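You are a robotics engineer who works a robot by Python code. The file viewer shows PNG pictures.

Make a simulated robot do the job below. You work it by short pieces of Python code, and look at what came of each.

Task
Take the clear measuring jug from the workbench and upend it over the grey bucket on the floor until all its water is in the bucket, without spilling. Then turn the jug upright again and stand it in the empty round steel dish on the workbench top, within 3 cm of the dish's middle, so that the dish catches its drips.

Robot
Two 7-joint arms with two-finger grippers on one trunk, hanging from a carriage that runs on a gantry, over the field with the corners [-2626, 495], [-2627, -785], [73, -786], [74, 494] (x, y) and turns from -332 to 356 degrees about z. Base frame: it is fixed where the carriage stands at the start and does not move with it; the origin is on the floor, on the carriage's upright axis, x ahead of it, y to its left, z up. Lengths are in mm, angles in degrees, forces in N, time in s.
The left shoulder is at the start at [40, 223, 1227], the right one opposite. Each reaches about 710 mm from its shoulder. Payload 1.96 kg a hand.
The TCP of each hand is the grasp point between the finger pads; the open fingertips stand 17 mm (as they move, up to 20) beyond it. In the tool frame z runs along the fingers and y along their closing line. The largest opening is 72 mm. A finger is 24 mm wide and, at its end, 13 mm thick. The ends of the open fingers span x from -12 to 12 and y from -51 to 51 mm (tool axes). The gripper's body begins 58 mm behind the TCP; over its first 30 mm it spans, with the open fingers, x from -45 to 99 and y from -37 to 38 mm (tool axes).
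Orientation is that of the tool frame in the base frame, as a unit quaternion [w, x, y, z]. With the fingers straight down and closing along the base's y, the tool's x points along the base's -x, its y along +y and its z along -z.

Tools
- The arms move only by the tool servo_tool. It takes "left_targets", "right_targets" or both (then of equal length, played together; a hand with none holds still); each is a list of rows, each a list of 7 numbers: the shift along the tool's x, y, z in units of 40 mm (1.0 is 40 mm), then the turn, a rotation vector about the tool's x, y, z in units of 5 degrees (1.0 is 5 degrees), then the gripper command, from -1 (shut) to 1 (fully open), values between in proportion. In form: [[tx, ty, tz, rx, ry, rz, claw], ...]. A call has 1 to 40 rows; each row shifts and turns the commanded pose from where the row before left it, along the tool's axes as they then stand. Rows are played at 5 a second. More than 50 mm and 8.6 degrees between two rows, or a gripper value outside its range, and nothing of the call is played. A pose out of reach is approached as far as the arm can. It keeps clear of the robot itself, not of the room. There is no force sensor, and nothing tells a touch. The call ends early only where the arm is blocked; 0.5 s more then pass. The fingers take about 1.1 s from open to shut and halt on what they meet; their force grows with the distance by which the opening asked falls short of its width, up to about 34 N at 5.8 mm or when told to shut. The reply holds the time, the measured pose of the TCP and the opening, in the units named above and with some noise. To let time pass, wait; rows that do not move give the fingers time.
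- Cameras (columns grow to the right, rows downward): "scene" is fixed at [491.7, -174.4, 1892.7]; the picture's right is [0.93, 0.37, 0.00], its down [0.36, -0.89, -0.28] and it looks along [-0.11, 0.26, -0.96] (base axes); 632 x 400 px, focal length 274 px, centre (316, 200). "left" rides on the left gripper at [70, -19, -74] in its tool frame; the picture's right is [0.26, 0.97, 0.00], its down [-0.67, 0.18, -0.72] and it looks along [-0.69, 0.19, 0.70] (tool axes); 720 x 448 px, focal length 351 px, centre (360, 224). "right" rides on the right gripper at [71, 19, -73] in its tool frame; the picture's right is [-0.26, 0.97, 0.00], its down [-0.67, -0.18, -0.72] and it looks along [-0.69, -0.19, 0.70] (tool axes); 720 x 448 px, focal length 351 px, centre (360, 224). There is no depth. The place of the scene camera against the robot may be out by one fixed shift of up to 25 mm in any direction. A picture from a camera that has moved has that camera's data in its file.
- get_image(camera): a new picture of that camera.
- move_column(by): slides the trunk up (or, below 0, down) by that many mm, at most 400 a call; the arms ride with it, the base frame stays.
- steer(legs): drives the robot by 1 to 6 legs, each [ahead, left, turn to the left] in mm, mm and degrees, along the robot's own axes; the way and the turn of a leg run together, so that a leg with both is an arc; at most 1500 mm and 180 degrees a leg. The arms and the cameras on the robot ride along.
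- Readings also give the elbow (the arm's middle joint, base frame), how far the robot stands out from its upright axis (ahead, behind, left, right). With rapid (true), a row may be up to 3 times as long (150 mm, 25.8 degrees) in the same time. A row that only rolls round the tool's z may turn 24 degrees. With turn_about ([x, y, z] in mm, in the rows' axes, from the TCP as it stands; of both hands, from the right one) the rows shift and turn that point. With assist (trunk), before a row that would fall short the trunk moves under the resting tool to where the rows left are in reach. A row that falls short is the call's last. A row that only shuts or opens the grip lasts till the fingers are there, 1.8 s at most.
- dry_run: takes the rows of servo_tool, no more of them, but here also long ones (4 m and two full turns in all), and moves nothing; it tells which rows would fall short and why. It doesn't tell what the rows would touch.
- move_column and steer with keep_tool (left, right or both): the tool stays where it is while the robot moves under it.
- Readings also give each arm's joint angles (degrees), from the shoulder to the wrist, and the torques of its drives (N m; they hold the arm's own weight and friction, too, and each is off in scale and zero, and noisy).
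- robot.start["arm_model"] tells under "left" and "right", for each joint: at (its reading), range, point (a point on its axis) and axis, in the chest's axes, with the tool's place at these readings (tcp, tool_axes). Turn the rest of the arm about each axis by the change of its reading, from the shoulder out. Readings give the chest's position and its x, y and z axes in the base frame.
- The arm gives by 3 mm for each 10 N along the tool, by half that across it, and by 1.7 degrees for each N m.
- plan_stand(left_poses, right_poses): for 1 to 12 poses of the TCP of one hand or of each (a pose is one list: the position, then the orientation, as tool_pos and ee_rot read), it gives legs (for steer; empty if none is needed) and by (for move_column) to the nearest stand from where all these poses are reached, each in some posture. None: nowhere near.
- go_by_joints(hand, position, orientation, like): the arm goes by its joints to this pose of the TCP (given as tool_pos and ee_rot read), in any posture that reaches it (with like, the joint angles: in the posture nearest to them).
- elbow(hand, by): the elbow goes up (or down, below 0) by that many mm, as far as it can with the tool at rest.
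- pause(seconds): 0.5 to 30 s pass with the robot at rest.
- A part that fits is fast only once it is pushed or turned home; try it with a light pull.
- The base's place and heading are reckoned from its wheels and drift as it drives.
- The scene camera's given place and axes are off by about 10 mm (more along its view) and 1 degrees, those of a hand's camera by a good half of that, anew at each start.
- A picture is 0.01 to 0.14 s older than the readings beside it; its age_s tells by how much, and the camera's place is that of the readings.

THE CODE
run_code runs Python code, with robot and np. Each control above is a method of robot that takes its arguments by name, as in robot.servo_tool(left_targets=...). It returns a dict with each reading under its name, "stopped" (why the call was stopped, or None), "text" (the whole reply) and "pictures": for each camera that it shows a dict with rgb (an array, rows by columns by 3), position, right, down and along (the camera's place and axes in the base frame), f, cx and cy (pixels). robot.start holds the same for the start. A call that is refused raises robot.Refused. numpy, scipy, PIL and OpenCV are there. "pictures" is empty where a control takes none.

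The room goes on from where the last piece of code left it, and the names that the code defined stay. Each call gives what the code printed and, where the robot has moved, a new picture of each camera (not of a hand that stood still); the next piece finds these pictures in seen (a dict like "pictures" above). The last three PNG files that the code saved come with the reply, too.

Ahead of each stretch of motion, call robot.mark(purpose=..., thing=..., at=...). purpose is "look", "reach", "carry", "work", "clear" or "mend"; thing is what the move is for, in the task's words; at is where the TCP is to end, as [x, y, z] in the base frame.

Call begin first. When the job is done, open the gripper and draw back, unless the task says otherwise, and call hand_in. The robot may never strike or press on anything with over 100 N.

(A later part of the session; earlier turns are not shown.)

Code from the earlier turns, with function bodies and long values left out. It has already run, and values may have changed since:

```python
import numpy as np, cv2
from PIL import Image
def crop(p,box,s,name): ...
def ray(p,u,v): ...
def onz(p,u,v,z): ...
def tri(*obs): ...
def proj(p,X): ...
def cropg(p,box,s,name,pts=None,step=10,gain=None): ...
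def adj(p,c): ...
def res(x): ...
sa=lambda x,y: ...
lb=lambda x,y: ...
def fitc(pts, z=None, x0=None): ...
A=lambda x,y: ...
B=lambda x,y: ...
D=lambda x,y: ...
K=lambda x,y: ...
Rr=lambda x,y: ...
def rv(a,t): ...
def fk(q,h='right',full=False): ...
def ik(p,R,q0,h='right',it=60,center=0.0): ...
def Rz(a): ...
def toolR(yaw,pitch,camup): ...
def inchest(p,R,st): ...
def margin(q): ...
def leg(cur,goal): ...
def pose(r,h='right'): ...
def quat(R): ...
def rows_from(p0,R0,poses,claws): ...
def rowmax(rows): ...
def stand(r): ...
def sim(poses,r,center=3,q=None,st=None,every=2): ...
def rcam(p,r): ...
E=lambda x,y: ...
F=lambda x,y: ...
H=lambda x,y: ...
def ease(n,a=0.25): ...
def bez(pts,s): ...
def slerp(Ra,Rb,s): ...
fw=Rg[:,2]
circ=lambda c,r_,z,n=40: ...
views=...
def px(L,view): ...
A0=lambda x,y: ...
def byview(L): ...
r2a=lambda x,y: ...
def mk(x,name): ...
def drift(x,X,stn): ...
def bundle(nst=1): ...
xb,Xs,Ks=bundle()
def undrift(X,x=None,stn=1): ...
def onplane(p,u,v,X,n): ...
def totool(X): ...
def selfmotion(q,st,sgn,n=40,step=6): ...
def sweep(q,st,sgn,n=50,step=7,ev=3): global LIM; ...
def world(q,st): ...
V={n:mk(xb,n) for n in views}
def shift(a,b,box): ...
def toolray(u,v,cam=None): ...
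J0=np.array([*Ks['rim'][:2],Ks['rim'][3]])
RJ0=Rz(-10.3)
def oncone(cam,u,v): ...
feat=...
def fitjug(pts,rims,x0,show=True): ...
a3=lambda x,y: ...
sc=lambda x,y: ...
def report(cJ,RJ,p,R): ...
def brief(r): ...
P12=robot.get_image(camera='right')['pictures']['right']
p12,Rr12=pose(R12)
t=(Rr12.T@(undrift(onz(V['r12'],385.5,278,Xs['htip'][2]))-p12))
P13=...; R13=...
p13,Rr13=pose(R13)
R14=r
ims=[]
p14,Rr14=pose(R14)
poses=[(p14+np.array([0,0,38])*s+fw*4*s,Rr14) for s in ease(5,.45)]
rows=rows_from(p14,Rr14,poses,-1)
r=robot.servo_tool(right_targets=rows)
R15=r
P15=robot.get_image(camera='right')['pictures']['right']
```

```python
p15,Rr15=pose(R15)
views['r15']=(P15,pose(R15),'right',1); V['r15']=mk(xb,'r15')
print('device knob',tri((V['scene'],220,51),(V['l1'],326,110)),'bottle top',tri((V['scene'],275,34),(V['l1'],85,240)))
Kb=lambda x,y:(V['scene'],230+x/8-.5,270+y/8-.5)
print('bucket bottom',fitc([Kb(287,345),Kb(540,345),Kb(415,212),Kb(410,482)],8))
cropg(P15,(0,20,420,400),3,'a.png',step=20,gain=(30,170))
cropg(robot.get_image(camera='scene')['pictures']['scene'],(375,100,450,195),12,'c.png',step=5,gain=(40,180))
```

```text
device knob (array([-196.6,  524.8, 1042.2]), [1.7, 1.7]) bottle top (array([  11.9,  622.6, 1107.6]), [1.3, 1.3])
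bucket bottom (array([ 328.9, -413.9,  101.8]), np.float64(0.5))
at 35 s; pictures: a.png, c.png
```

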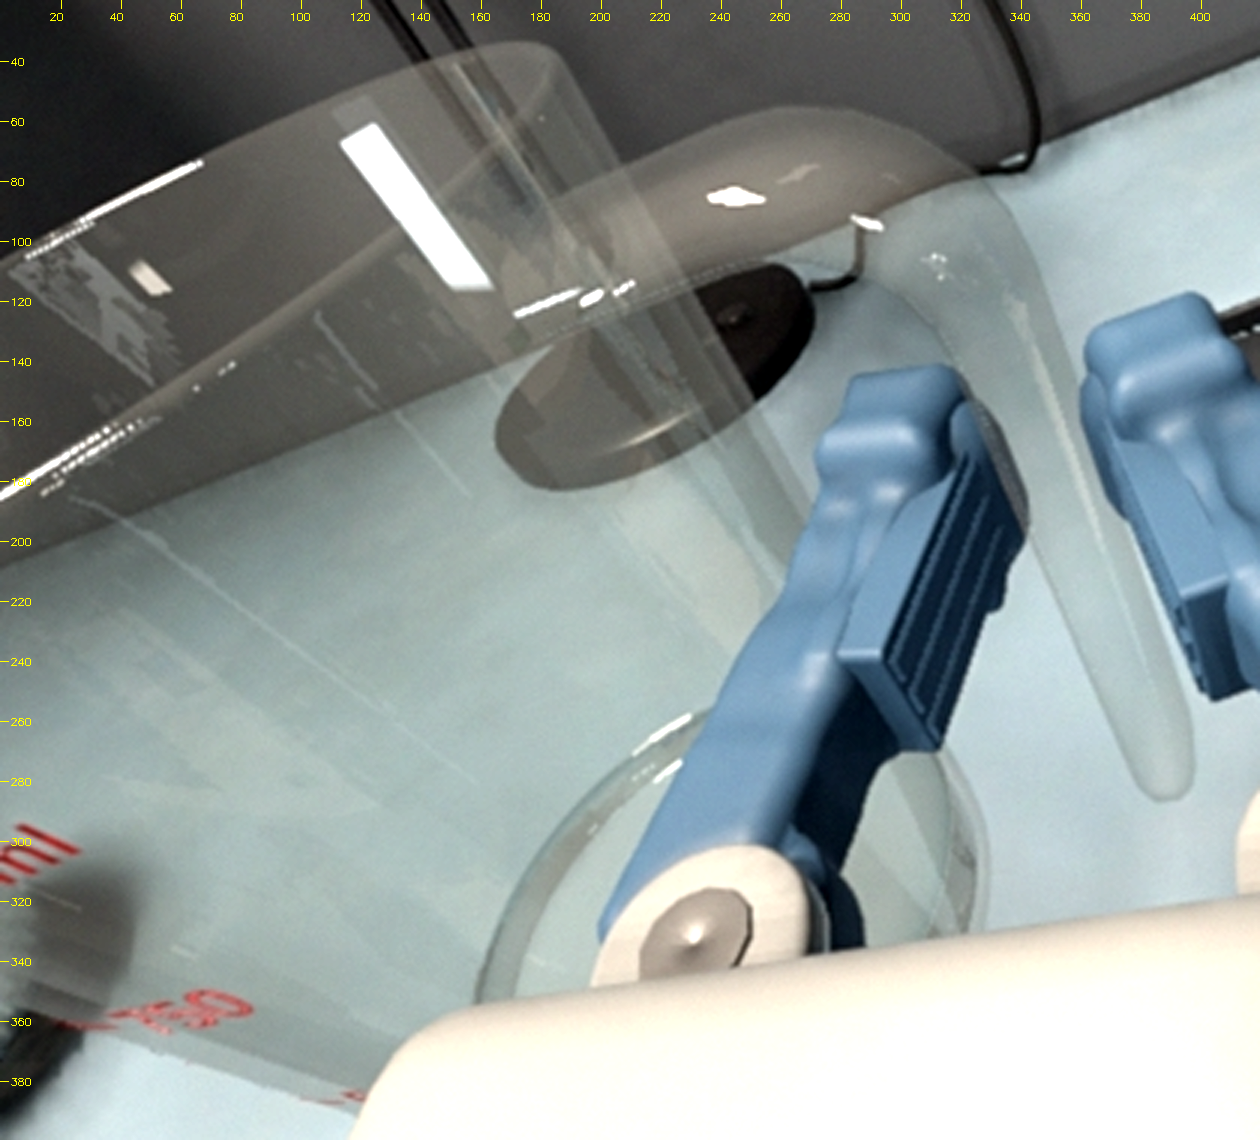

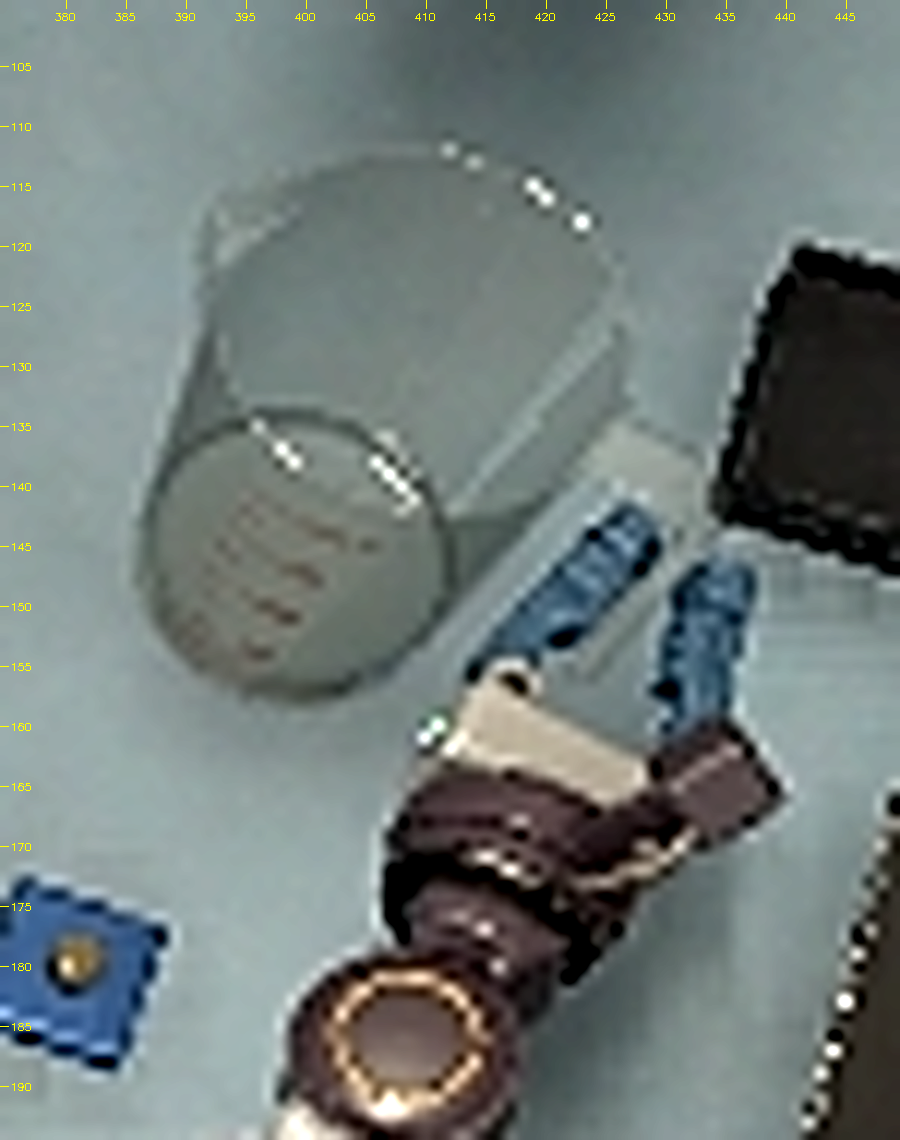

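```python
a3=lambda x,y:(x/3-.5,20+y/3-.5)
rimH=[a3(*q) for q in[(30,247),(200,161),(300,112),(420,62),(515,42),(555,70),(520,130),(400,225),(250,328),(110,428),(5,493)]]
rimSc=[sc(*q) for q in[(320,168),(410,149),(475,160),(545,195),(600,250),(628,340),(590,440),(500,505),(215,330)]]
cJ,RJ=fitjug([(V['r15'],'l',a3(48,838),2),(V['r15'],'0',a3(220,1003),1.5),(V['r15'],'tip',(388,279),1.5),(V['scene'],'spout',sc(212,200),.8)],[(V['r15'],rimH,1.5),(V['scene'],rimSc,.6)],(J0+[0,10,55],RJ0))
cT,RT=report(cJ,RJ,p15,Rr15)
LIP=cT+RT@feat['spout']; print('lip in tool',LIP.round(1))
BK=np.array([330.,-413.])
def jugpose(yaw,th):
    # yaw: direction of the pour axis (about the tool's z); returns tool rotation
    f=np.array([np.cos(np.radians(yaw)),np.sin(np.radians(yaw)),0])
    return rv(f,-th)@Rz(yaw-90)@RT.T
def lippose(yaw,th,z,off,bk=None):
    bk=BK if bk is None else bk
    R=jugpose(yaw,th); rt=np.array([np.sin(np.radians(yaw)),-np.cos(np.radians(yaw))])
    return np.array([*(bk+rt*off),z])-R@LIP,R
pc15,Rc15=inchest(p15,Rr15,stand(R15)); print('chest',pc15.round())
for h,cb,dy in[(55,(440,-330),5),(55,(440,-300),10),(60,(420,-330),5)]:
    b=BK-(Rz(h)@[*cb,0])[:2]; stB=(b[0],b[1],h,826.)
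    print('stand',np.round(stB),'left hand',(Rz(h)@[358,364,0])[:2].round()+b.round(),'lip at arrival',((Rz(h)@(pc15+Rc15@LIP))[:2]+b-BK).round())
    poses=[lippose(h+dy,th,z,35) for th,z in[(0,680),(15,600),(30,510),(45,430),(60,375),(75,350),(90,340),(110,340),(130,345),(150,355),(170,375)]]
    sim(poses,R15,center=5,st=stB,every=2)
```

```text
res [-4.9 -2.3  0.6  0.1  0.8 -2.8 -1.5  1.1 -0.3  0.1 -0.4 -0.9  0.1  0.7
 -0.9  0.8  2.   0.5  0.4  0.7  0.4  0.6  0.9  1.   1.6  2.   0.4  0.2
 -0.   0.   0.  -0.  -0.  -0. ]
rim centre [ 594.8  421.4 1098.7] up [-0.012  0.01   1.   ] handle dir [ 0.976 -0.217  0.014]
tool: rim centre [ 45.5 -96.3  15.6] tip [-58.    2.6   9.1] bar@-60 [1.4 0.5 9.9] up [ 0.998 -0.061  0.013] hdir [ 0.062  0.997 -0.053]
lip in tool [  39.8 -168.    19. ]
chest [ 475. -544. -178.]
stand [-193. -584.   55.  826.] left hand [-286.  -82.] lip at arrival [66. 13.]
0 [ 499. -522.  630.] [ 64.  79.  57.  65. -61. -10. 110.] 0.0 elbow [ 253. -773.  780.]
2 [ 502. -523.  549.] [ 34.  57.  80.  27. -69. -16.  94.] 0.0 elbow [ 229. -724.  686.]
4 [ 465. -502.  494.] [ 26.  52.  91.  32. -64. -17.  50.] 0.0 elbow [ 213. -719.  661.]
6 [ 399. -464.  506.] [ 37.  63.  74.  72. -65.   4.  -0.] 0.0 elbow [ 239. -741.  709.]
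8 [ 297. -405.  504.] [ 34.  55.  77.  90. -70.  17. -66.] 0.0 elbow [ 227. -720.  681.]
10 [ 222. -361.  453.] [  22.   34.   87.   75.  -74.   14. -115.] 0.0 elbow [ 163. -680.  611.]
stand [-168. -601.   55.  826.] left hand [-261.  -99.] lip at arrival [91. -4.]
0 [ 508. -507.  630.] [ 66.  76.  57.  66. -59. -13. 108.] 0.0 elbow [ 281. -780.  778.]
2 [ 511. -508.  549.] [ 37.  56.  78.  30. -68. -18.  91.] 0.0 elbow [ 258. -731.  688.]
4 [ 472. -490.  494.] [ 30.  51.  88.  34. -64. -19.  49.] 0.0 elbow [ 240. -727.  663.]
6 [ 403. -458.  506.] [ 40.  62.  71.  73. -64.   2.  -2.] 0.0 elbow [ 265. -749.  708.]
8 [ 296. -408.  504.] [ 36.  54.  74.  92. -69.  15. -67.] 0.0 elbow [ 252. -731.  680.]
10 [ 217. -371.  453.] [  22.   34.   85.   77.  -73.   12. -116.] 0.0 elbow [ 186. -696.  610.]
stand [-166. -612.   60.  826.] left hand [-302. -120.] lip at arrival [75. 36.]
0 [ 508. -507.  630.] [ 65.  82.  55.  70. -63. -11. 108.] 0.0 elbow [ 291. -776.  786.]
2 [ 511. -508.  549.] [ 35.  61.  70.  34. -73.  -8.  94.] 0.0 elbow [ 273. -729.  700.]
4 [ 472. -490.  494.] [ 28.  55.  79.  36. -71.  -8.  54.] 0.0 elbow [ 255. -721.  670.]
6 [ 403. -458.  506.] [ 37.  65.  70.  75. -69.   5.  -2.] 0.0 elbow [ 278. -739.  713.]
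8 [ 296. -408.  504.] [ 30.  57.  78.  94. -73.  15. -69.] 0.0 elbow [ 262. -723.  680.]
10 [ 217. -371.  453.] [  17.   36.   91.   79.  -74.   11. -119.] 0.0 elbow [ 192. -694.  608.]
at 35 s; pictures: none, as the robot has not moved
```

```python
stB=(-179,-582,55)
L=leg(R15['robot x, y, heading'],stB); print(L)
endp=Rz(55)@pc15+[stB[0],stB[1],826]
robot.mark(purpose="carry",thing="clear measuring jug",at=[float(v) for v in endp])
r=robot.steer(legs=[L]); print(r['text']); R16=r
```

```text
[-661.1297046622477, -21.927720086235837, -23.799999999999997]
time_s: 38.4
left_tool_pos: [-279.2, -96.3, 1243.0]
left_ee_rot: [0.0, -0.455, 0.89, 0.001]
left_gripper_width: 71.9
left_joint angles: [168.8, 3.4, -26.1, 96.9, -6.0, -71.4, -20.5]
left_joint torques: [7.27, -3.4, 0.06, -5.97, 0.1, -0.12, 0.09]
left_elbow: [-329.5, -360.7, 1475.8]
right_tool_pos: [527.3, -528.6, 1050.3]
right_ee_rot: [-0.348, 0.629, 0.319, 0.618]
right_gripper_width: 10.2
right_joint angles: [73.3, 78.2, 55.4, 67.3, -51.1, -4.9, 106.9]
right_joint torques: [9.08, 3.81, 6.38, -2.18, -2.45, 0.4, 0.18]
right_elbow: [253.5, -786.3, 1191.6]
trunk travel left (down, up): [-550.0, 290.0]
robot x, y, heading: [-189.6, -602.0, 54.4]
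stands out: [499.0, 94.0, 416.0, 591.0]
chest position: [-192.5, -599.2, 1227.2]
chest axes: [[0.5849, 0.8111, 0.0001], [-0.8111, 0.5849, 0.0002], [0.0001, -0.0002, 1.0]]
at 38 s; pictures: scene, right, left
```

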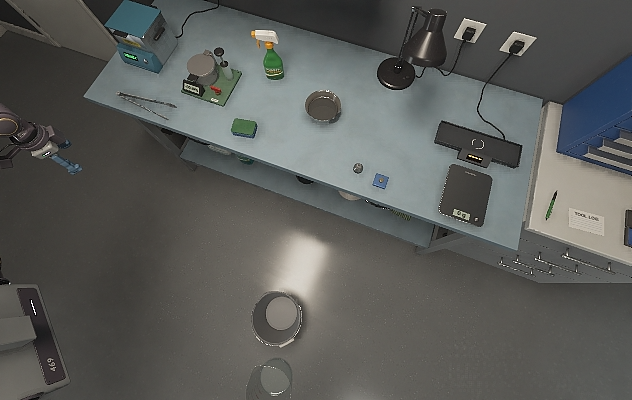

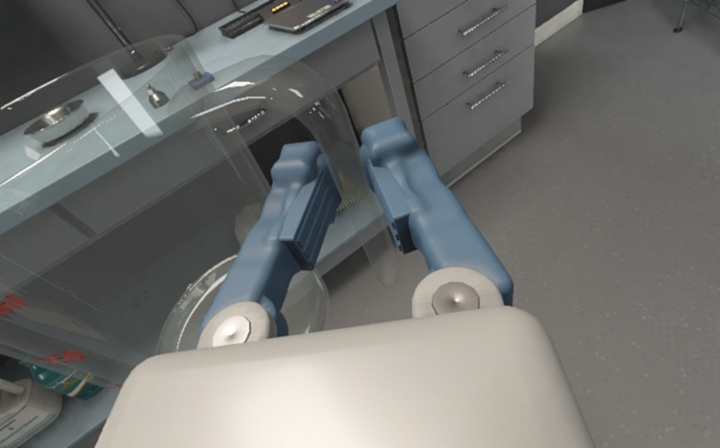

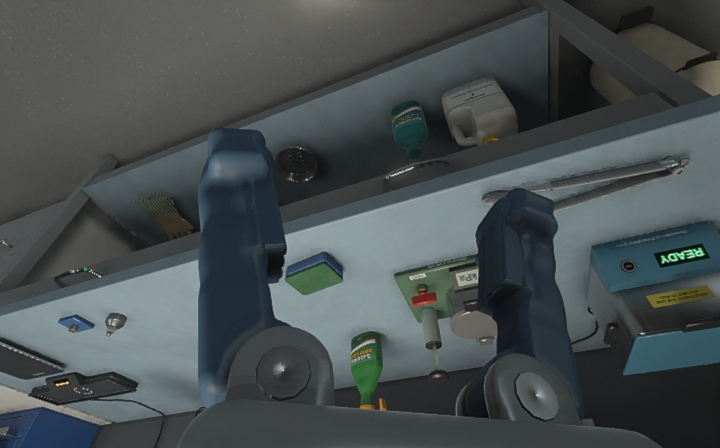

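```python
P16=dict(seen)
robot.mark(purpose="carry",thing="clear measuring jug",at=[527,-529,650])
r=robot.move_column(by=-400); print(r['text']); R17=r
p17,Rr17=pose(R17); pl,Rl=pose(R17,'left')
PS=robot.get_image(camera='scene')['pictures']['scene']
cS=V['scene']|{'rgb':PS['rgb']}
def jugpts(p,R):
    c=p+R@cT; RJ=R@RT; th=np.linspace(0,2*np.pi,30)
    ring=np.c_[59.5*np.cos(th),59.5*np.sin(th),0*th]; bot=np.c_[48*np.cos(th),48*np.sin(th),0*th-140]
    return np.vstack([c+ring@RJ.T,c+bot@RJ.T,c+RJ@feat['spout'],c+RJ@feat['tip']])
cropg(cS,(230,280,340,400),9,'a.png',pts=proj(cS,np.vstack([jugpts(p17,Rr17),circ(BK,130,273)])),gain=(30,160))
```

```text
time_s: 43.9
left_tool_pos: [-279.5, -98.5, 844.1]
left_ee_rot: [0.0, -0.455, 0.89, 0.001]
left_gripper_width: 71.9
left_joint angles: [168.8, 3.4, -26.2, 96.8, -6.1, -71.6, -20.5]
left_joint torques: [7.78, -3.15, 0.12, -5.92, 0.17, -0.03, 0.07]
left_elbow: [-325.3, -360.6, 1077.3]
right_tool_pos: [527.4, -530.3, 649.2]
right_ee_rot: [-0.349, 0.629, 0.318, 0.617]
right_gripper_width: 10.2
right_joint angles: [73.1, 78.3, 55.8, 67.5, -50.9, -5.0, 106.7]
right_joint torques: [8.4, 4.57, 6.47, -1.81, -2.49, 0.29, 0.19]
right_elbow: [255.8, -791.3, 790.1]
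trunk travel left (down, up): [-150.0, 690.0]
robot x, y, heading: [-189.9, -602.3, 54.4]
stands out: [499.0, 94.0, 416.0, 591.0]
chest position: [-193.8, -600.8, 827.6]
chest axes: [[0.585, 0.8111, -0.0002], [-0.8111, 0.585, 0.0002], [0.0002, 0.0001, 1.0]]
at 44 s; pictures: scene, right, left, a.png
```

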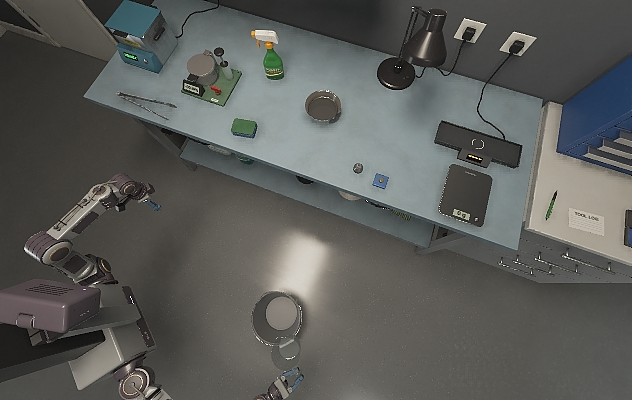

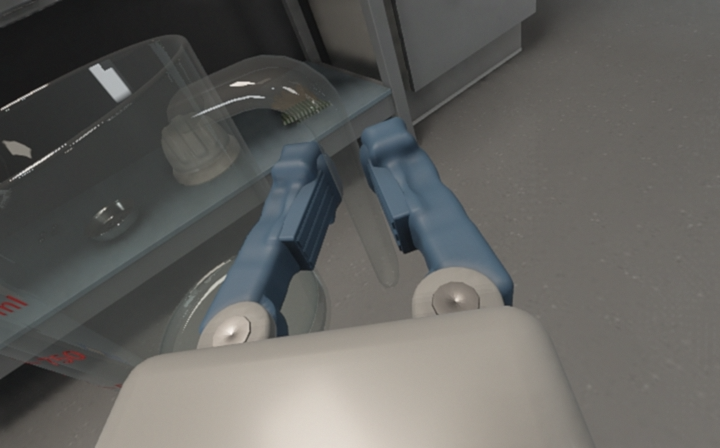

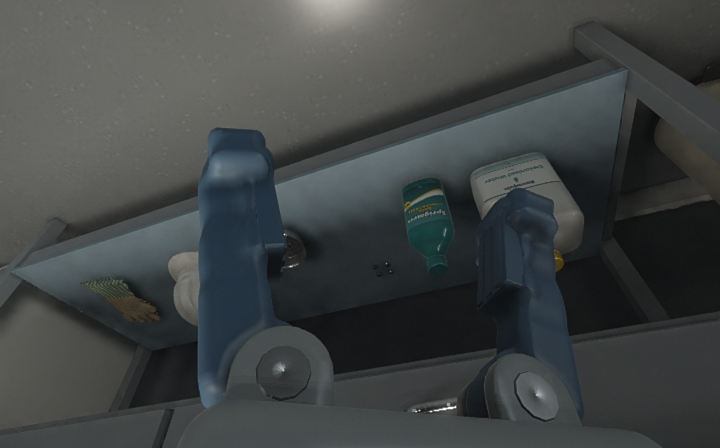

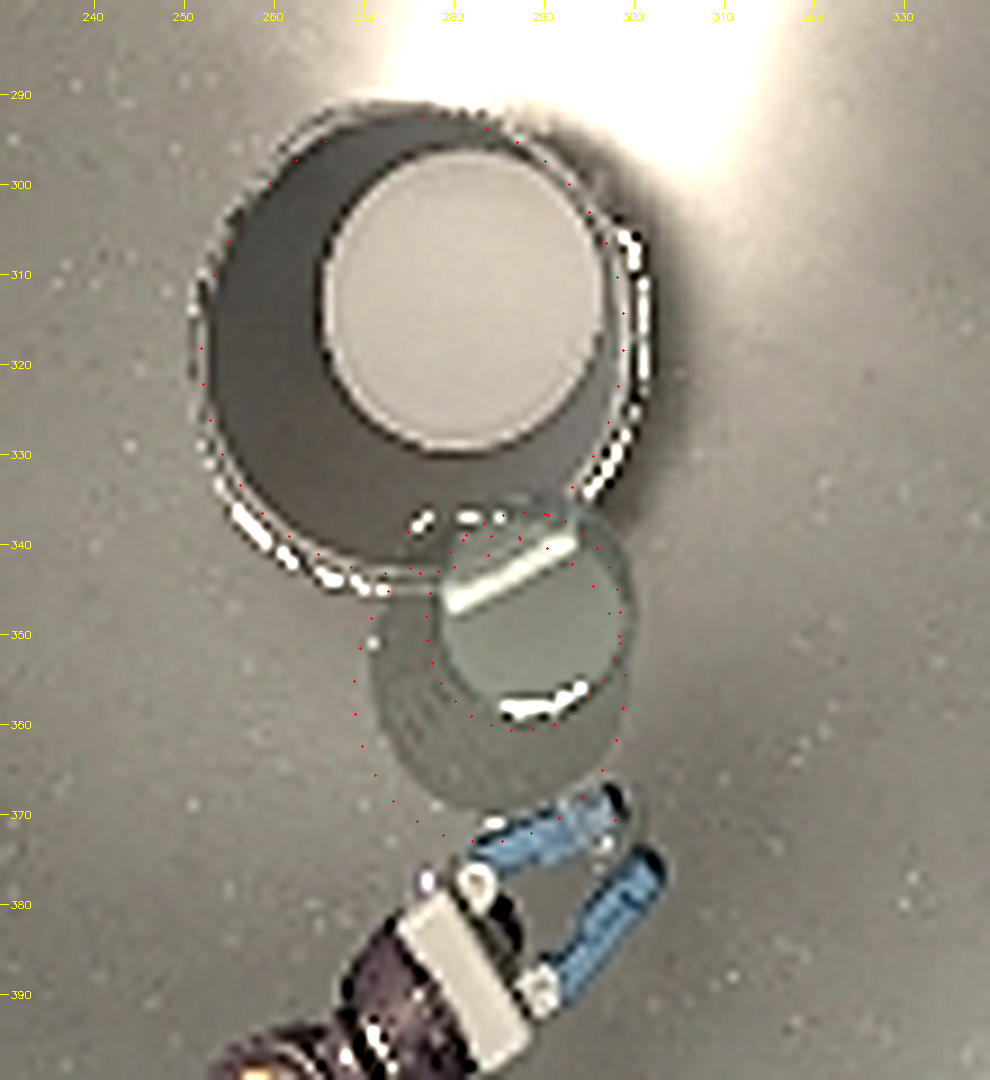

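```python
from scipy.interpolate import PchipInterpolator as PI
BKr=np.array([329.,-427.])
RJ17=Rr17@RT; yaw0=np.degrees(np.arctan2(RJ17[1,0],RJ17[0,0]))+90; lip0=p17+Rr17@LIP; print(yaw0,lip0,RJ17[:,2])
YAW=60
N=30
thf=PI([0,1,4,11,14,25,29,30],[0,1.2,14,54,65,99,111,112])
zf=PI([0,1.2,14,35,54,66,85,112],[lip0[2],lip0[2]-5,610,490,405,365,338,338])
E0=Rr17@jugpose(yaw0,0).T
poses=[];ths=[]
for i in range(1,N+1):
    th=float(thf(i)); s=np.clip(i/8,0,1); s=s*s*(3-2*s)
    yaw=yaw0+(YAW-yaw0)*s
    p,R=lippose(yaw,th,float(zf(th)),10,BKr); lip=p+R@LIP
    lip[:2]=lip0[:2]+(lip[:2]-lip0[:2])*s
    R=slerp(E0,np.eye(3),s)@R
    poses.append((lip-R@LIP,R)); ths.append(th)
rows=rows_from(p17,Rr17,poses,-1); print(rowmax(rows))
q=sim(poses,R17,center=3,every=2)
print([round(jugpts(*ps)[:,2].min()) for ps in poses])
```

```text
53.24747361744304 [ 399.68923469 -422.69931786  696.93959691] [-0.00779756  0.01420208  0.99986874]
(np.float64(20.6), np.float64(6.2))
0 [ 526. -531.  648.] [ 72.  79.  56.  68. -51.  -5. 105.] 0.0 elbow [ 257. -793.  791.]
2 [ 516. -531.  622.] [ 65.  75.  57.  63. -58.  -5. 100.] 0.0 elbow [ 258. -782.  775.]
4 [ 499. -529.  586.] [ 54.  70.  60.  56. -64.  -5.  93.] 0.0 elbow [ 255. -769.  750.]
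6 [ 481. -525.  553.] [ 45.  64.  65.  50. -68.  -5.  82.] 0.0 elbow [ 247. -758.  723.]
8 [ 467. -518.  527.] [ 40.  60.  69.  46. -68.  -5.  68.] 0.0 elbow [ 239. -751.  703.]
10 [ 453. -509.  510.] [ 37.  58.  71.  48. -68.  -4.  54.] 0.0 elbow [ 235. -748.  694.]
12 [ 440. -502.  499.] [ 35.  57.  73.  51. -67.  -3.  42.] 0.0 elbow [ 232. -747.  690.]
14 [ 426. -494.  496.] [ 35.  58.  75.  56. -66.  -1.  31.] 0.0 elbow [ 233. -751.  692.]
16 [ 413. -486.  495.] [ 35.  59.  76.  62. -65.   0.  20.] 0.0 elbow [ 234. -753.  695.]
18 [ 398. -478.  496.] [ 34.  60.  77.  68. -64.   2.   9.] 0.0 elbow [ 235. -756.  697.]
20 [ 384. -470.  501.] [ 35.  61.  78.  74. -63.   4.  -2.] 0.0 elbow [ 236. -760.  701.]
22 [ 369. -461.  506.] [ 34.  62.  79.  80. -63.   6. -13.] 0.0 elbow [ 237. -762.  704.]
24 [ 353. -452.  510.] [ 34.  62.  80.  84. -63.   9. -23.] 0.0 elbow [ 236. -762.  703.]
26 [ 336. -442.  511.] [ 33.  61.  81.  88. -64.  11. -34.] 0.0 elbow [ 234. -759.  698.]
28 [ 322. -434.  511.] [ 32.  59.  83.  90. -64.  12. -43.] 0.0 elbow [ 231. -757.  692.]
29 [ 319. -432.  511.] [ 31.  59.  84.  90. -64.  12. -45.] 0.0 elbow [ 230. -757.  690.]
[554, 539, 511, 482, 456, 429, 403, 382, 365, 352, 343, 337, 332, 331, 332, 333, 335, 338, 340, 338, 338, 338, 338, 338, 338, 338, 338, 338, 338, 338]
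at 44 s; pictures: none, as the robot has not moved
```

```python
robot.mark(purpose="work",thing="clear measuring jug",at=[float(v) for v in poses[-1][0]])
r=robot.servo_tool(right_targets=rows); print(r['text']); R18=r
p18,Rr18=pose(R18)
P18=robot.get_image(camera='right')['pictures']['right']
PS18=robot.get_image(camera='scene')['pictures']['scene']; cS=V['scene']|{'rgb':PS18['rgb']}
cropg(cS,(230,280,340,400),9,'a.png',pts=proj(cS,jugpts(p18+[1,14,0],Rr18)),gain=(30,160))
Image.fromarray(np.hstack([cv2.resize(np.asarray(p['rgb'])[20:400,0:430],None,fx=1.5,fy=1.5) for p in [P15,P18]])).save('b.png')
```

```text
time_s: 50.3
left_tool_pos: [-278.9, -96.8, 843.6]
left_ee_rot: [0.0, -0.455, 0.89, 0.001]
left_gripper_width: 71.9
left_joint angles: [168.8, 3.4, -26.1, 96.7, -6.1, -71.6, -20.4]
left_joint torques: [7.58, -3.52, 0.14, -5.74, 0.1, -0.06, 0.13]
left_elbow: [-327.8, -359.2, 1074.5]
right_tool_pos: [319.5, -430.5, 511.0]
right_ee_rot: [0.284, 0.079, 0.723, 0.625]
right_gripper_width: 10.2
right_joint angles: [52.8, 54.3, 50.0, 86.3, -76.0, 23.2, -35.6]
right_joint torques: [9.17, 4.34, 3.69, 0.6, -2.09, -0.34, -0.11]
right_elbow: [244.8, -717.1, 710.2]
right joints allow a turn about the tool's z of: [220.0, -140.0]
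trunk travel left (down, up): [-150.0, 690.0]
robot x, y, heading: [-189.9, -602.3, 54.4]
stands out: [459.0, 94.0, 416.0, 492.0]
chest position: [-194.3, -600.0, 825.4]
chest axes: [[0.585, 0.8111, 0.0], [-0.8111, 0.585, 0.0001], [0.0001, 0.0, 1.0]]
at 52 s; pictures: scene, right, a.png, b.png
```

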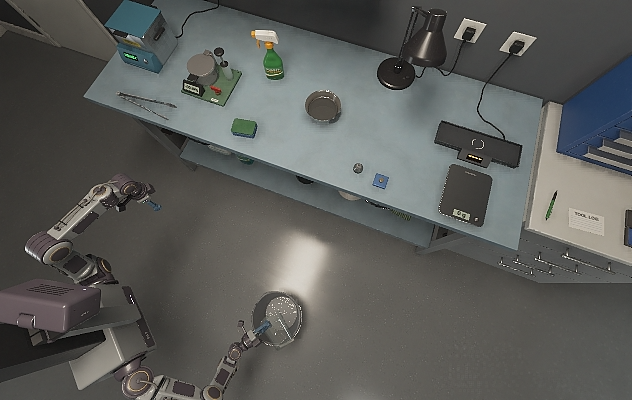

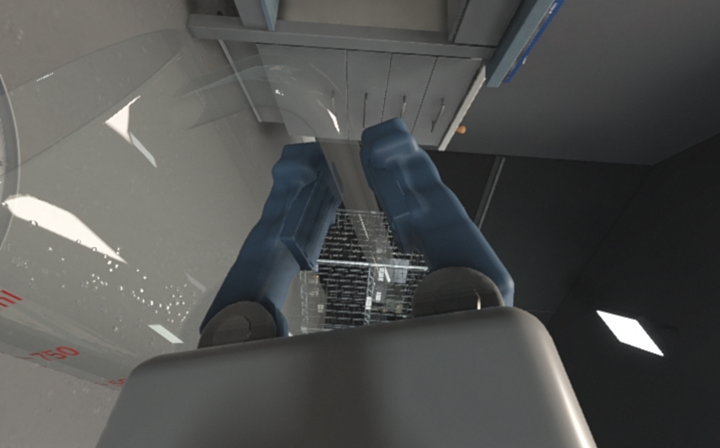

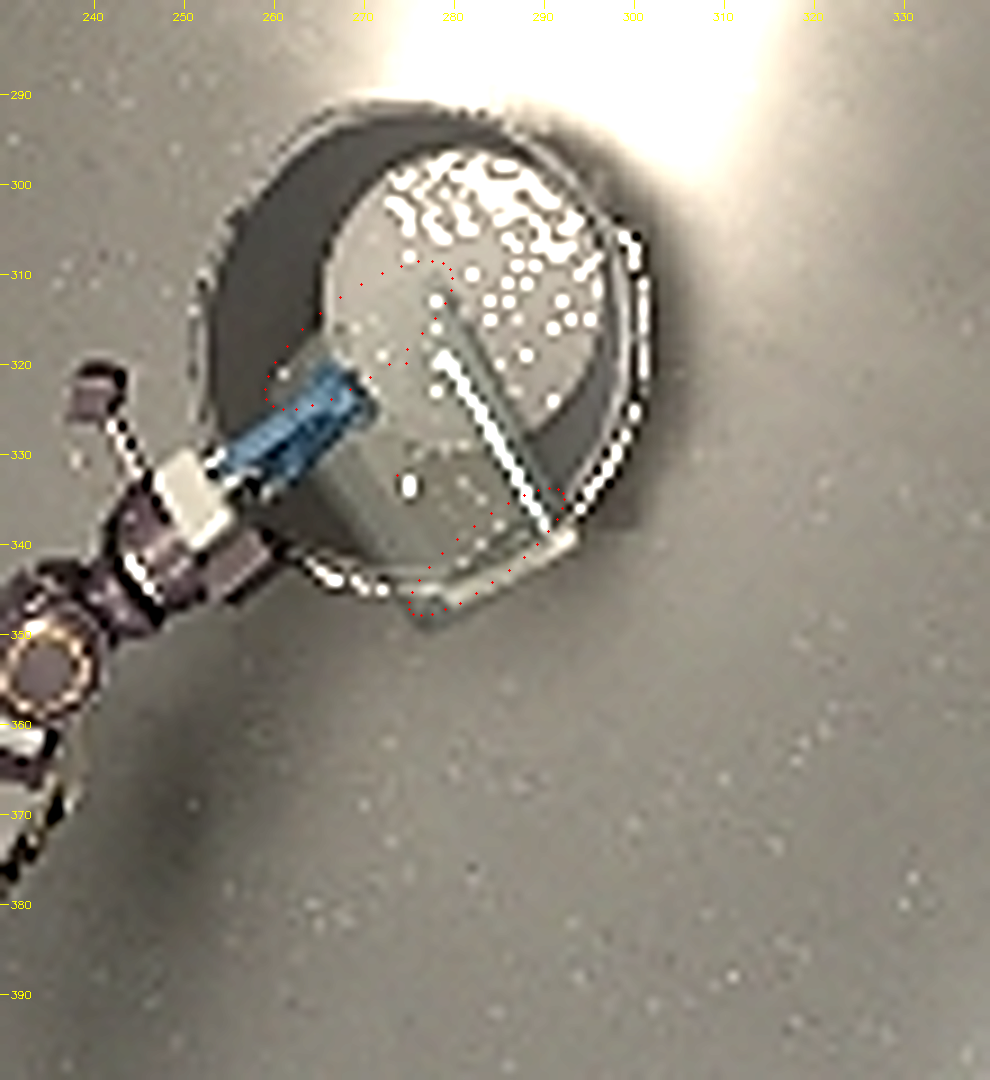

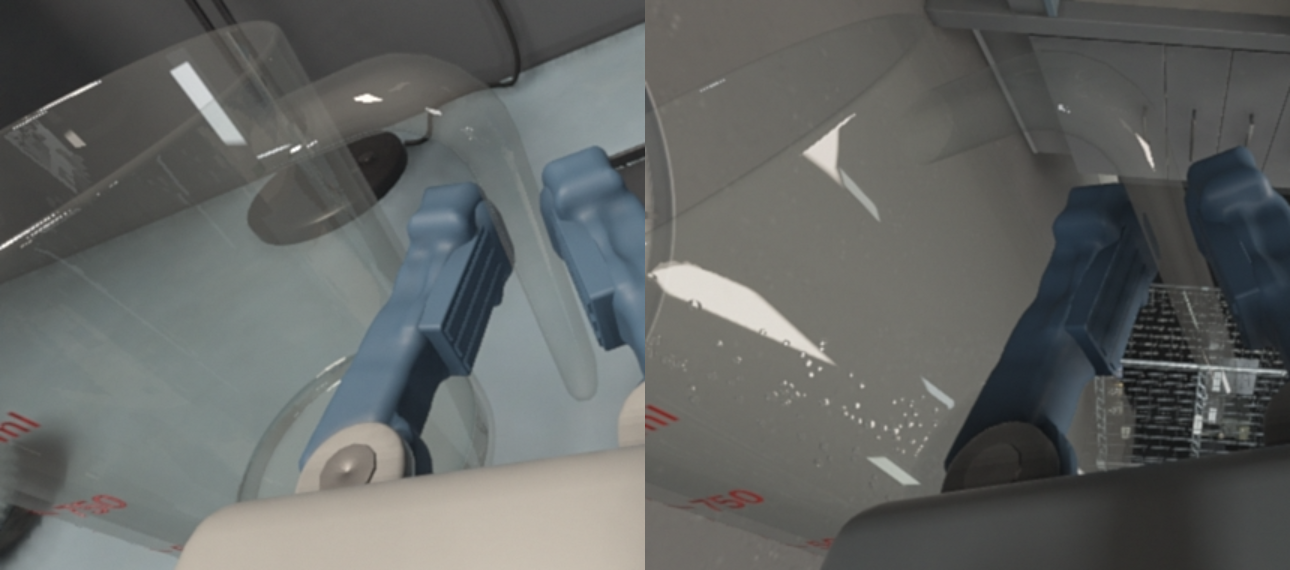

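```python
st18=(R18['chest position'][0],R18['chest position'][1],54.2,R18['chest position'][2])
lip18=p18+Rr18@LIP; RJ18=Rr18@RT; print(lip18,np.degrees(np.arccos(RJ18[2,2])))
poses=[]
for s in ease(8,.35):
    poses.append(lippose(YAW,112+(167-112)*s,338+(415-338)*s**1.3,10+35*s,BKr))
top=poses[-1]; poses+= [top]*8
endp=Rz(54.2)@np.array([520,-275,-148.])+[st18[0],st18[1],st18[3]]
mid=lippose(YAW,90,400,-50,BKr)[0]
for s in ease(24,.16):
    th=167*(1-s); yaw=YAW+6*s*s
    ctrl=2*mid-0.5*(top[0]+endp)
    poses.append((bez([top[0],ctrl,endp],s),jugpose(yaw,th)))
rows=rows_from(p18,Rr18,poses,-1); print(len(rows),rowmax(rows))
q=sim(poses,R18,center=2,st=st18,every=3)
for i,(p,R) in enumerate(poses):
    if i%2==1: print(i,round(np.degrees(np.arccos((R@RT)[2,2]))),'lip',(p+R@LIP-[*BKr,0]).round(),'lowest',round(jugpts(p,R)[:,2].min()),'cam z',round((p+R@[100,19,-73])[2]))
```

```text
[ 336.68383501 -430.20567202  338.16584634] 111.70621474174847
40 (np.float64(20.0), np.float64(9.7))
0 [ 314. -429.  511.] [ 50.  55.  54.  88. -75.  22. -41.] 0.0 elbow [ 242. -719.  706.]
3 [ 267. -402.  515.] [ 42.  50.  66.  94. -76.  24. -80.] 0.0 elbow [ 227. -712.  680.]
6 [ 235. -384.  503.] [  32.   44.   78.   91.  -76.   22. -113.] 0.0 elbow [ 201. -706.  647.]
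9 [ 233. -382.  501.] [  27.   43.   86.   92.  -72.   18. -118.] 0.0 elbow [ 192. -716.  638.]
12 [ 233. -382.  501.] [  24.   43.   91.   92.  -70.   17. -119.] 0.0 elbow [ 187. -723.  634.]
15 [ 233. -382.  501.] [  22.   43.   93.   93.  -69.   16. -120.] 0.0 elbow [ 185. -726.  632.]
18 [ 251. -399.  508.] [  20.   49.   96.   96.  -66.   14. -106.] 0.0 elbow [ 194. -745.  645.]
21 [ 282. -423.  523.] [ 20.  58.  98. 100. -62.  13. -77.] 0.0 elbow [ 211. -770.  674.]
24 [ 307. -435.  543.] [ 23.  65.  97. 102. -58.  11. -47.] 0.0 elbow [ 224. -785.  703.]
27 [ 324. -435.  566.] [ 28.  70.  96. 104. -54.  10. -18.] 0.0 elbow [ 234. -791.  726.]
30 [ 335. -423.  593.] [ 35.  73.  94. 105. -48.  10.   9.] 0.0 elbow [ 240. -791.  743.]
33 [ 339. -398.  625.] [ 43.  74.  93. 106. -42.  11.  35.] 0.0 elbow [ 246. -784.  753.]
36 [ 337. -362.  659.] [ 51.  71.  93. 107. -36.  14.  61.] 0.0 elbow [ 253. -767.  758.]
39 [ 333. -339.  677.] [ 58.  69.  90. 106. -33.  17.  74.] 0.0 elbow [ 258. -752.  762.]
1 121 lip [ 14.  -8. 345.] lowest 345 cam z 488
3 140 lip [ 24. -14. 369.] lowest 369 cam z 460
5 158 lip [ 34. -20. 399.] lowest 399 cam z 428
7 167 lip [ 39. -22. 415.] lowest 415 cam z 413
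9 167 lip [ 39. -22. 415.] lowest 415 cam z 413
11 167 lip [ 39. -22. 415.] lowest 415 cam z 413
13 167 lip [ 39. -22. 415.] lowest 415 cam z 413
15 167 lip [ 39. -22. 415.] lowest 415 cam z 413
17 161 lip [ 40. -26. 403.] lowest 403 cam z 421
19 148 lip [ 36. -29. 381.] lowest 381 cam z 445
21 132 lip [ 21. -24. 366.] lowest 366 cam z 480
23 116 lip [ -2. -10. 364.] lowest 364 cam z 519
25 100 lip [-30.   9. 378.] lowest 378 cam z 562
27 84 lip [-60.  33. 407.] lowest 407 cam z 606
29 67 lip [-89.  58. 450.] lowest 419 cam z 648
31 51 lip [-114.   85.  505.] lowest 437 cam z 687
33 35 lip [-133.  110.  570.] lowest 471 cam z 721
35 19 lip [-143.  135.  641.] lowest 518 cam z 749
37 6 lip [-145.  155.  701.] lowest 566 cam z 768
39 0 lip [-144.  164.  728.] lowest 589 cam z 775
at 52 s; pictures: none, as the robot has not moved
```

```python
poses=[]
for s in ease(9,.3):
    poses.append(lippose(YAW,112+(167-112)*s,338+(410-338)*s**1.3,10+35*s,BKr))
top=poses[-1]; poses+= [top]*7
mid=lippose(YAW,90,395,-25,BKr)[0]; ctrl=2*mid-0.5*(top[0]+endp)
for s in ease(24,.14):
    poses.append((bez([top[0],ctrl,endp],s),jugpose(YAW+6*s*s,167*(1-s))))
rows=rows_from(p18,Rr18,poses,-1); print(len(rows),rowmax(rows))
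for i in range(9,16): rows[i][:6]=[0]*6
assert rowmax(rows)[1]<8.55
robot.mark(purpose="work",thing="clear measuring jug",at=[float(v) for v in endp])
r=robot.servo_tool(right_targets=rows); print(r['text']); R19=r
p19,Rr19=pose(R19)
P19=robot.get_image(camera='right')['pictures']['right']
PS19=robot.get_image(camera='scene')['pictures']['scene']; cS=V['scene']|{'rgb':PS19['rgb']}
cropg(cS,(210,250,340,380),8,'a.png',gain=(30,160))
Image.fromarray(np.hstack([cv2.resize(np.asarray(p['rgb'])[20:400,0:430],None,fx=1.5,fy=1.5) for p in [P15,P19]])).save('b.png')
```

```text
40 (np.float64(20.2), np.float64(8.1))
time_s: 60.9
left_tool_pos: [-278.9, -96.8, 843.6]
left_ee_rot: [0.0, -0.455, 0.89, 0.001]
left_gripper_width: 71.9
left_joint angles: [168.8, 3.4, -26.1, 96.7, -6.1, -71.6, -20.4]
left_joint torques: [7.64, -3.48, 0.1, -5.74, 0.09, -0.07, 0.08]
left_elbow: [-327.8, -359.2, 1074.5]
right_tool_pos: [330.0, -339.2, 677.9]
right_ee_rot: [-0.419, 0.587, 0.384, 0.576]
right_gripper_width: 10.2
right_joint angles: [47.4, 68.4, 103.2, 106.9, -29.7, 15.7, 70.2]
right_joint torques: [9.89, 5.44, 7.4, 1.94, -2.24, -0.65, 0.15]
right_elbow: [253.6, -756.9, 750.5]
right joints allow a turn about the tool's z of: [110.0, -250.0]
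trunk travel left (down, up): [-150.0, 690.0]
robot x, y, heading: [-189.9, -602.3, 54.4]
stands out: [542.0, 94.0, 416.0, 521.0]
chest position: [-194.3, -600.1, 825.5]
chest axes: [[0.585, 0.8111, -0.0001], [-0.8111, 0.585, 0.0001], [0.0001, 0.0, 1.0]]
at 61 s; pictures: scene, right, a.png, b.png
```

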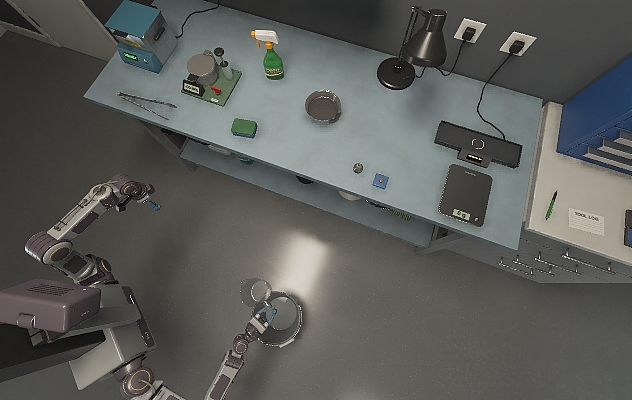

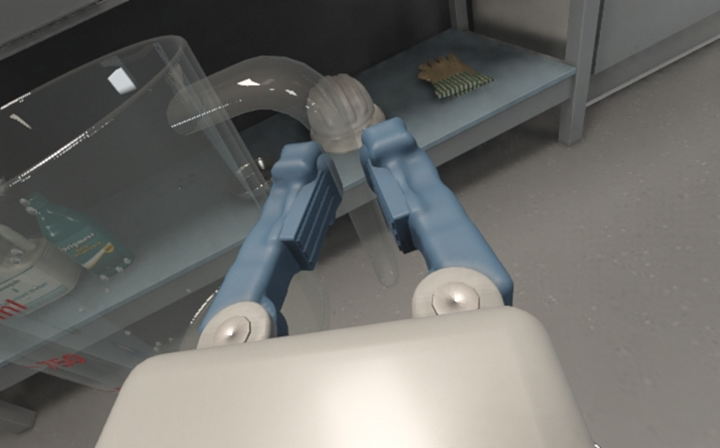

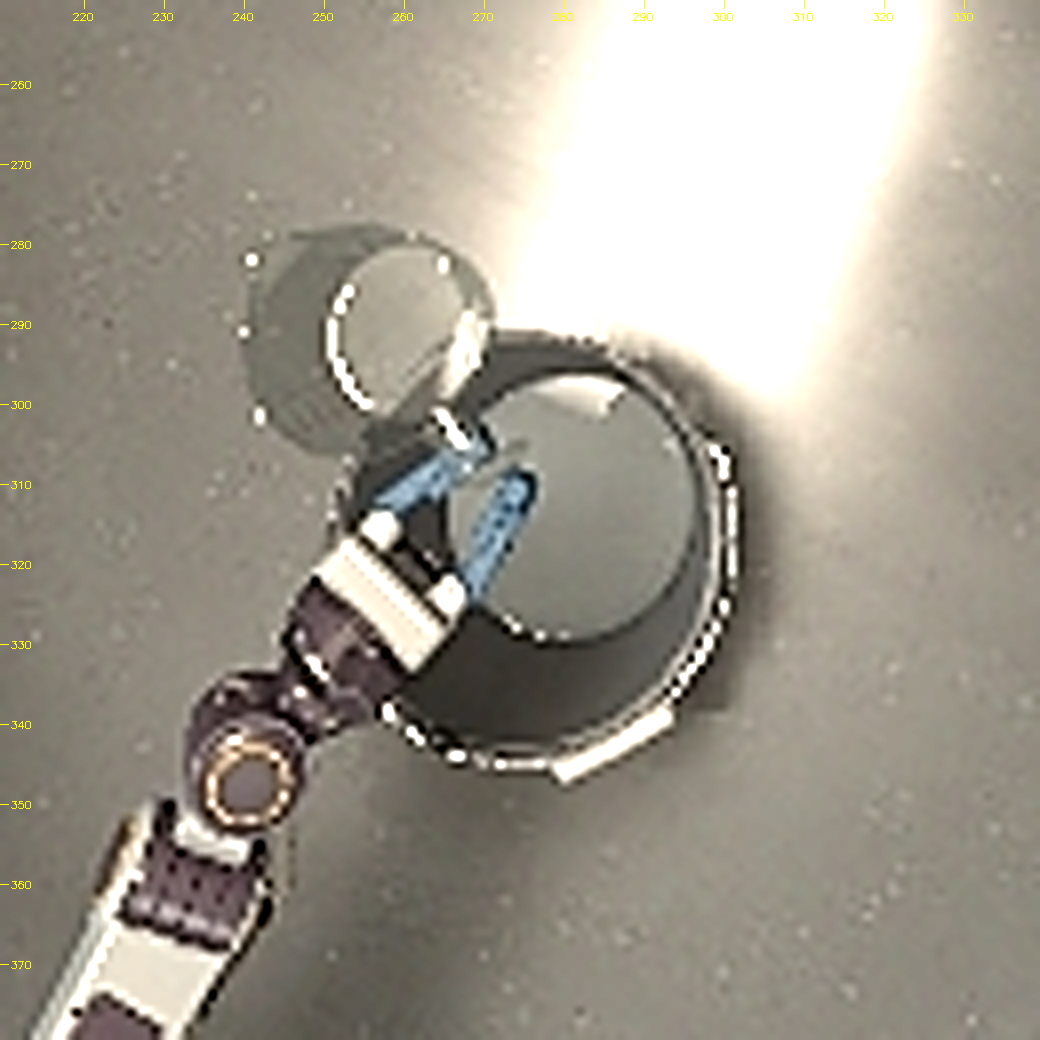

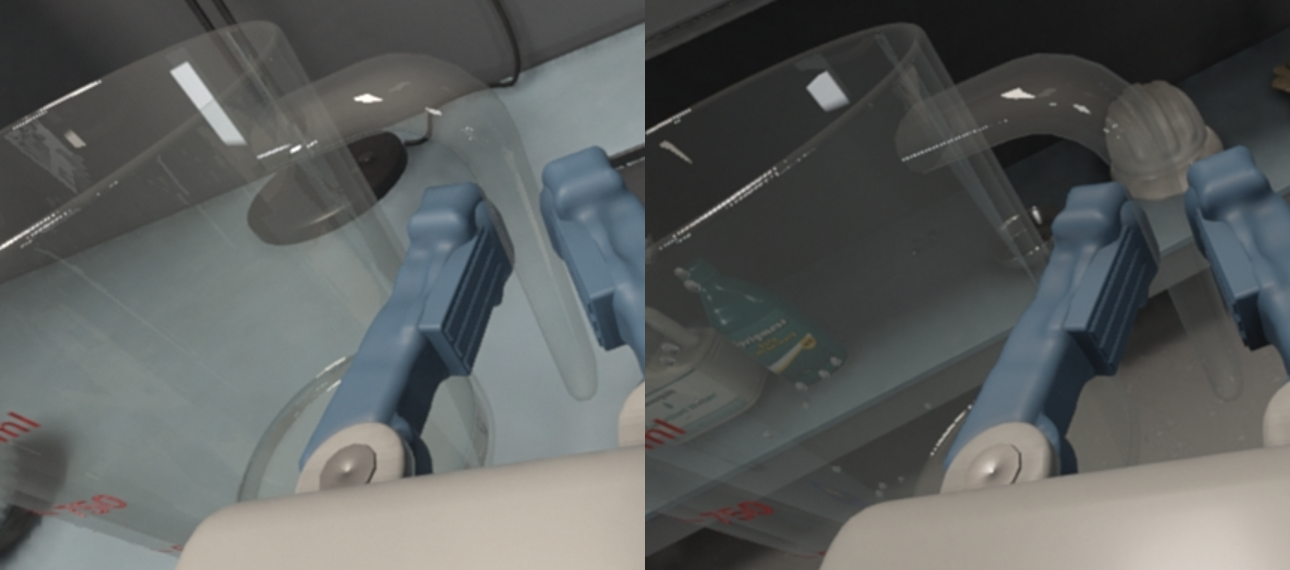

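```python
robot.mark(purpose="carry",thing="clear measuring jug",at=[342,484,997])
r=robot.move_column(by=400); brief(r)
assert r['stopped'] is None and r['right_tool_pos'][2]>1065
L=leg(r['robot x, y, heading'],(-68,-4,72)); print(L)
r=robot.steer(legs=[L]); print(r['text']); R20=r
```

```text
66.4 None w 10.2 [329.9, -340.0, 1076.1] [-0.42, 0.587, 0.384, 0.576] [46.6, 68.5, 104.3, 107.2, -29.4, 15.8, 70.0] [10.68, 5.23, 7.71, 2.01, -2.07, -0.55, 0.14]
[591.3181506284644, 161.5883725409903, 17.6]
time_s: 69.9
left_tool_pos: [-301.4, 450.7, 1243.4]
left_ee_rot: [0.0, -0.587, 0.809, 0.0]
left_gripper_width: 71.9
left_joint angles: [168.9, 3.3, -26.2, 96.4, -6.4, -72.0, -20.2]
left_joint torques: [7.99, -4.05, -0.11, -5.55, 0.09, 0.04, 0.1]
left_elbow: [-267.6, 183.7, 1471.9]
right_tool_pos: [352.3, 404.3, 1076.5]
right_ee_rot: [-0.504, 0.522, 0.469, 0.504]
right_gripper_width: 10.2
right_joint angles: [46.7, 68.6, 104.3, 107.2, -29.3, 15.8, 70.1]
right_joint torques: [9.61, 5.54, 7.74, 2.37, -2.19, -0.64, 0.15]
right_elbow: [404.2, -17.8, 1145.3]
trunk travel left (down, up): [-547.0, 293.0]
robot x, y, heading: [-65.7, -2.8, 72.2]
stands out: [541.0, 94.0, 415.0, 521.0]
chest position: [-67.2, -2.9, 1224.9]
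chest axes: [[0.3115, 0.9503, -0.0004], [-0.9503, 0.3115, -0.0001], [0.0, 0.0004, 1.0]]
at 70 s; pictures: scene, right, left
```

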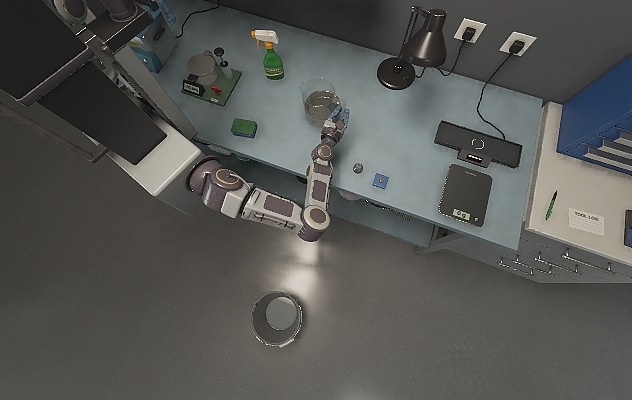

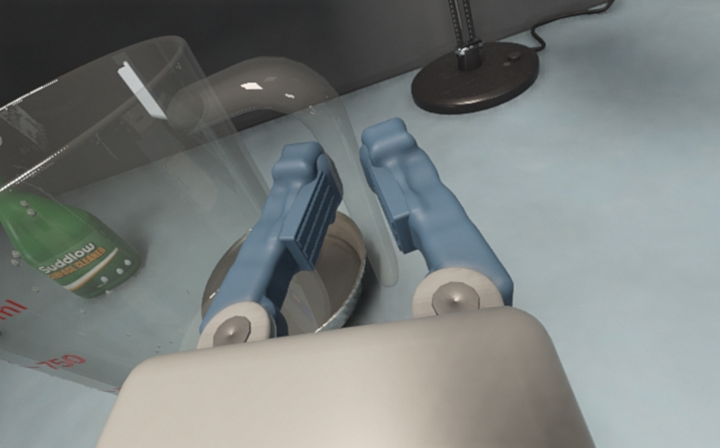

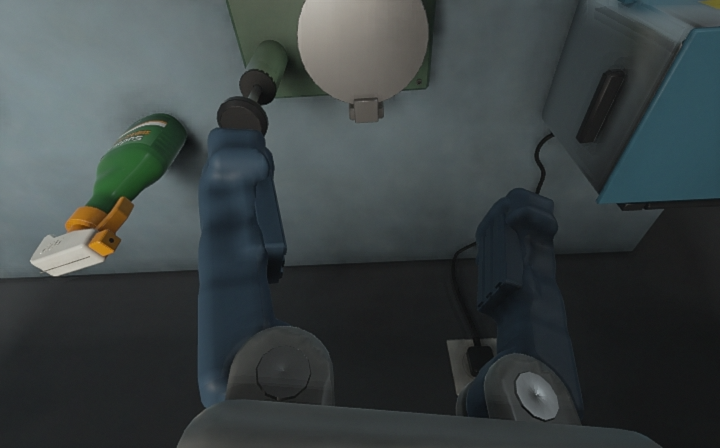

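```python
P20=dict(seen); p20,Rr20=pose(R20)
views['r20']=(P20['right'],pose(R20),'right',0); c20=mk(xb,'r20')
dr=Ks['dishrim']; db=Ks['dishbot']
cropg(c20,(180,190,400,350),6,'a.png',pts=proj(c20,circ(dr,dr[2],dr[3],60)),gain=(20,170))
cS=V['scene']|{'rgb':P20['scene']['rgb']}
cropg(cS,(290,68,360,140),14,'b.png',pts=proj(cS,np.vstack([jugpts(p20,Rr20),p20+Rr20@[9,-11,15],p20+Rr20@[9,11,15]])),gain=(30,170),step=5)
```

```text
at 70 s; pictures: a.png, b.png
```

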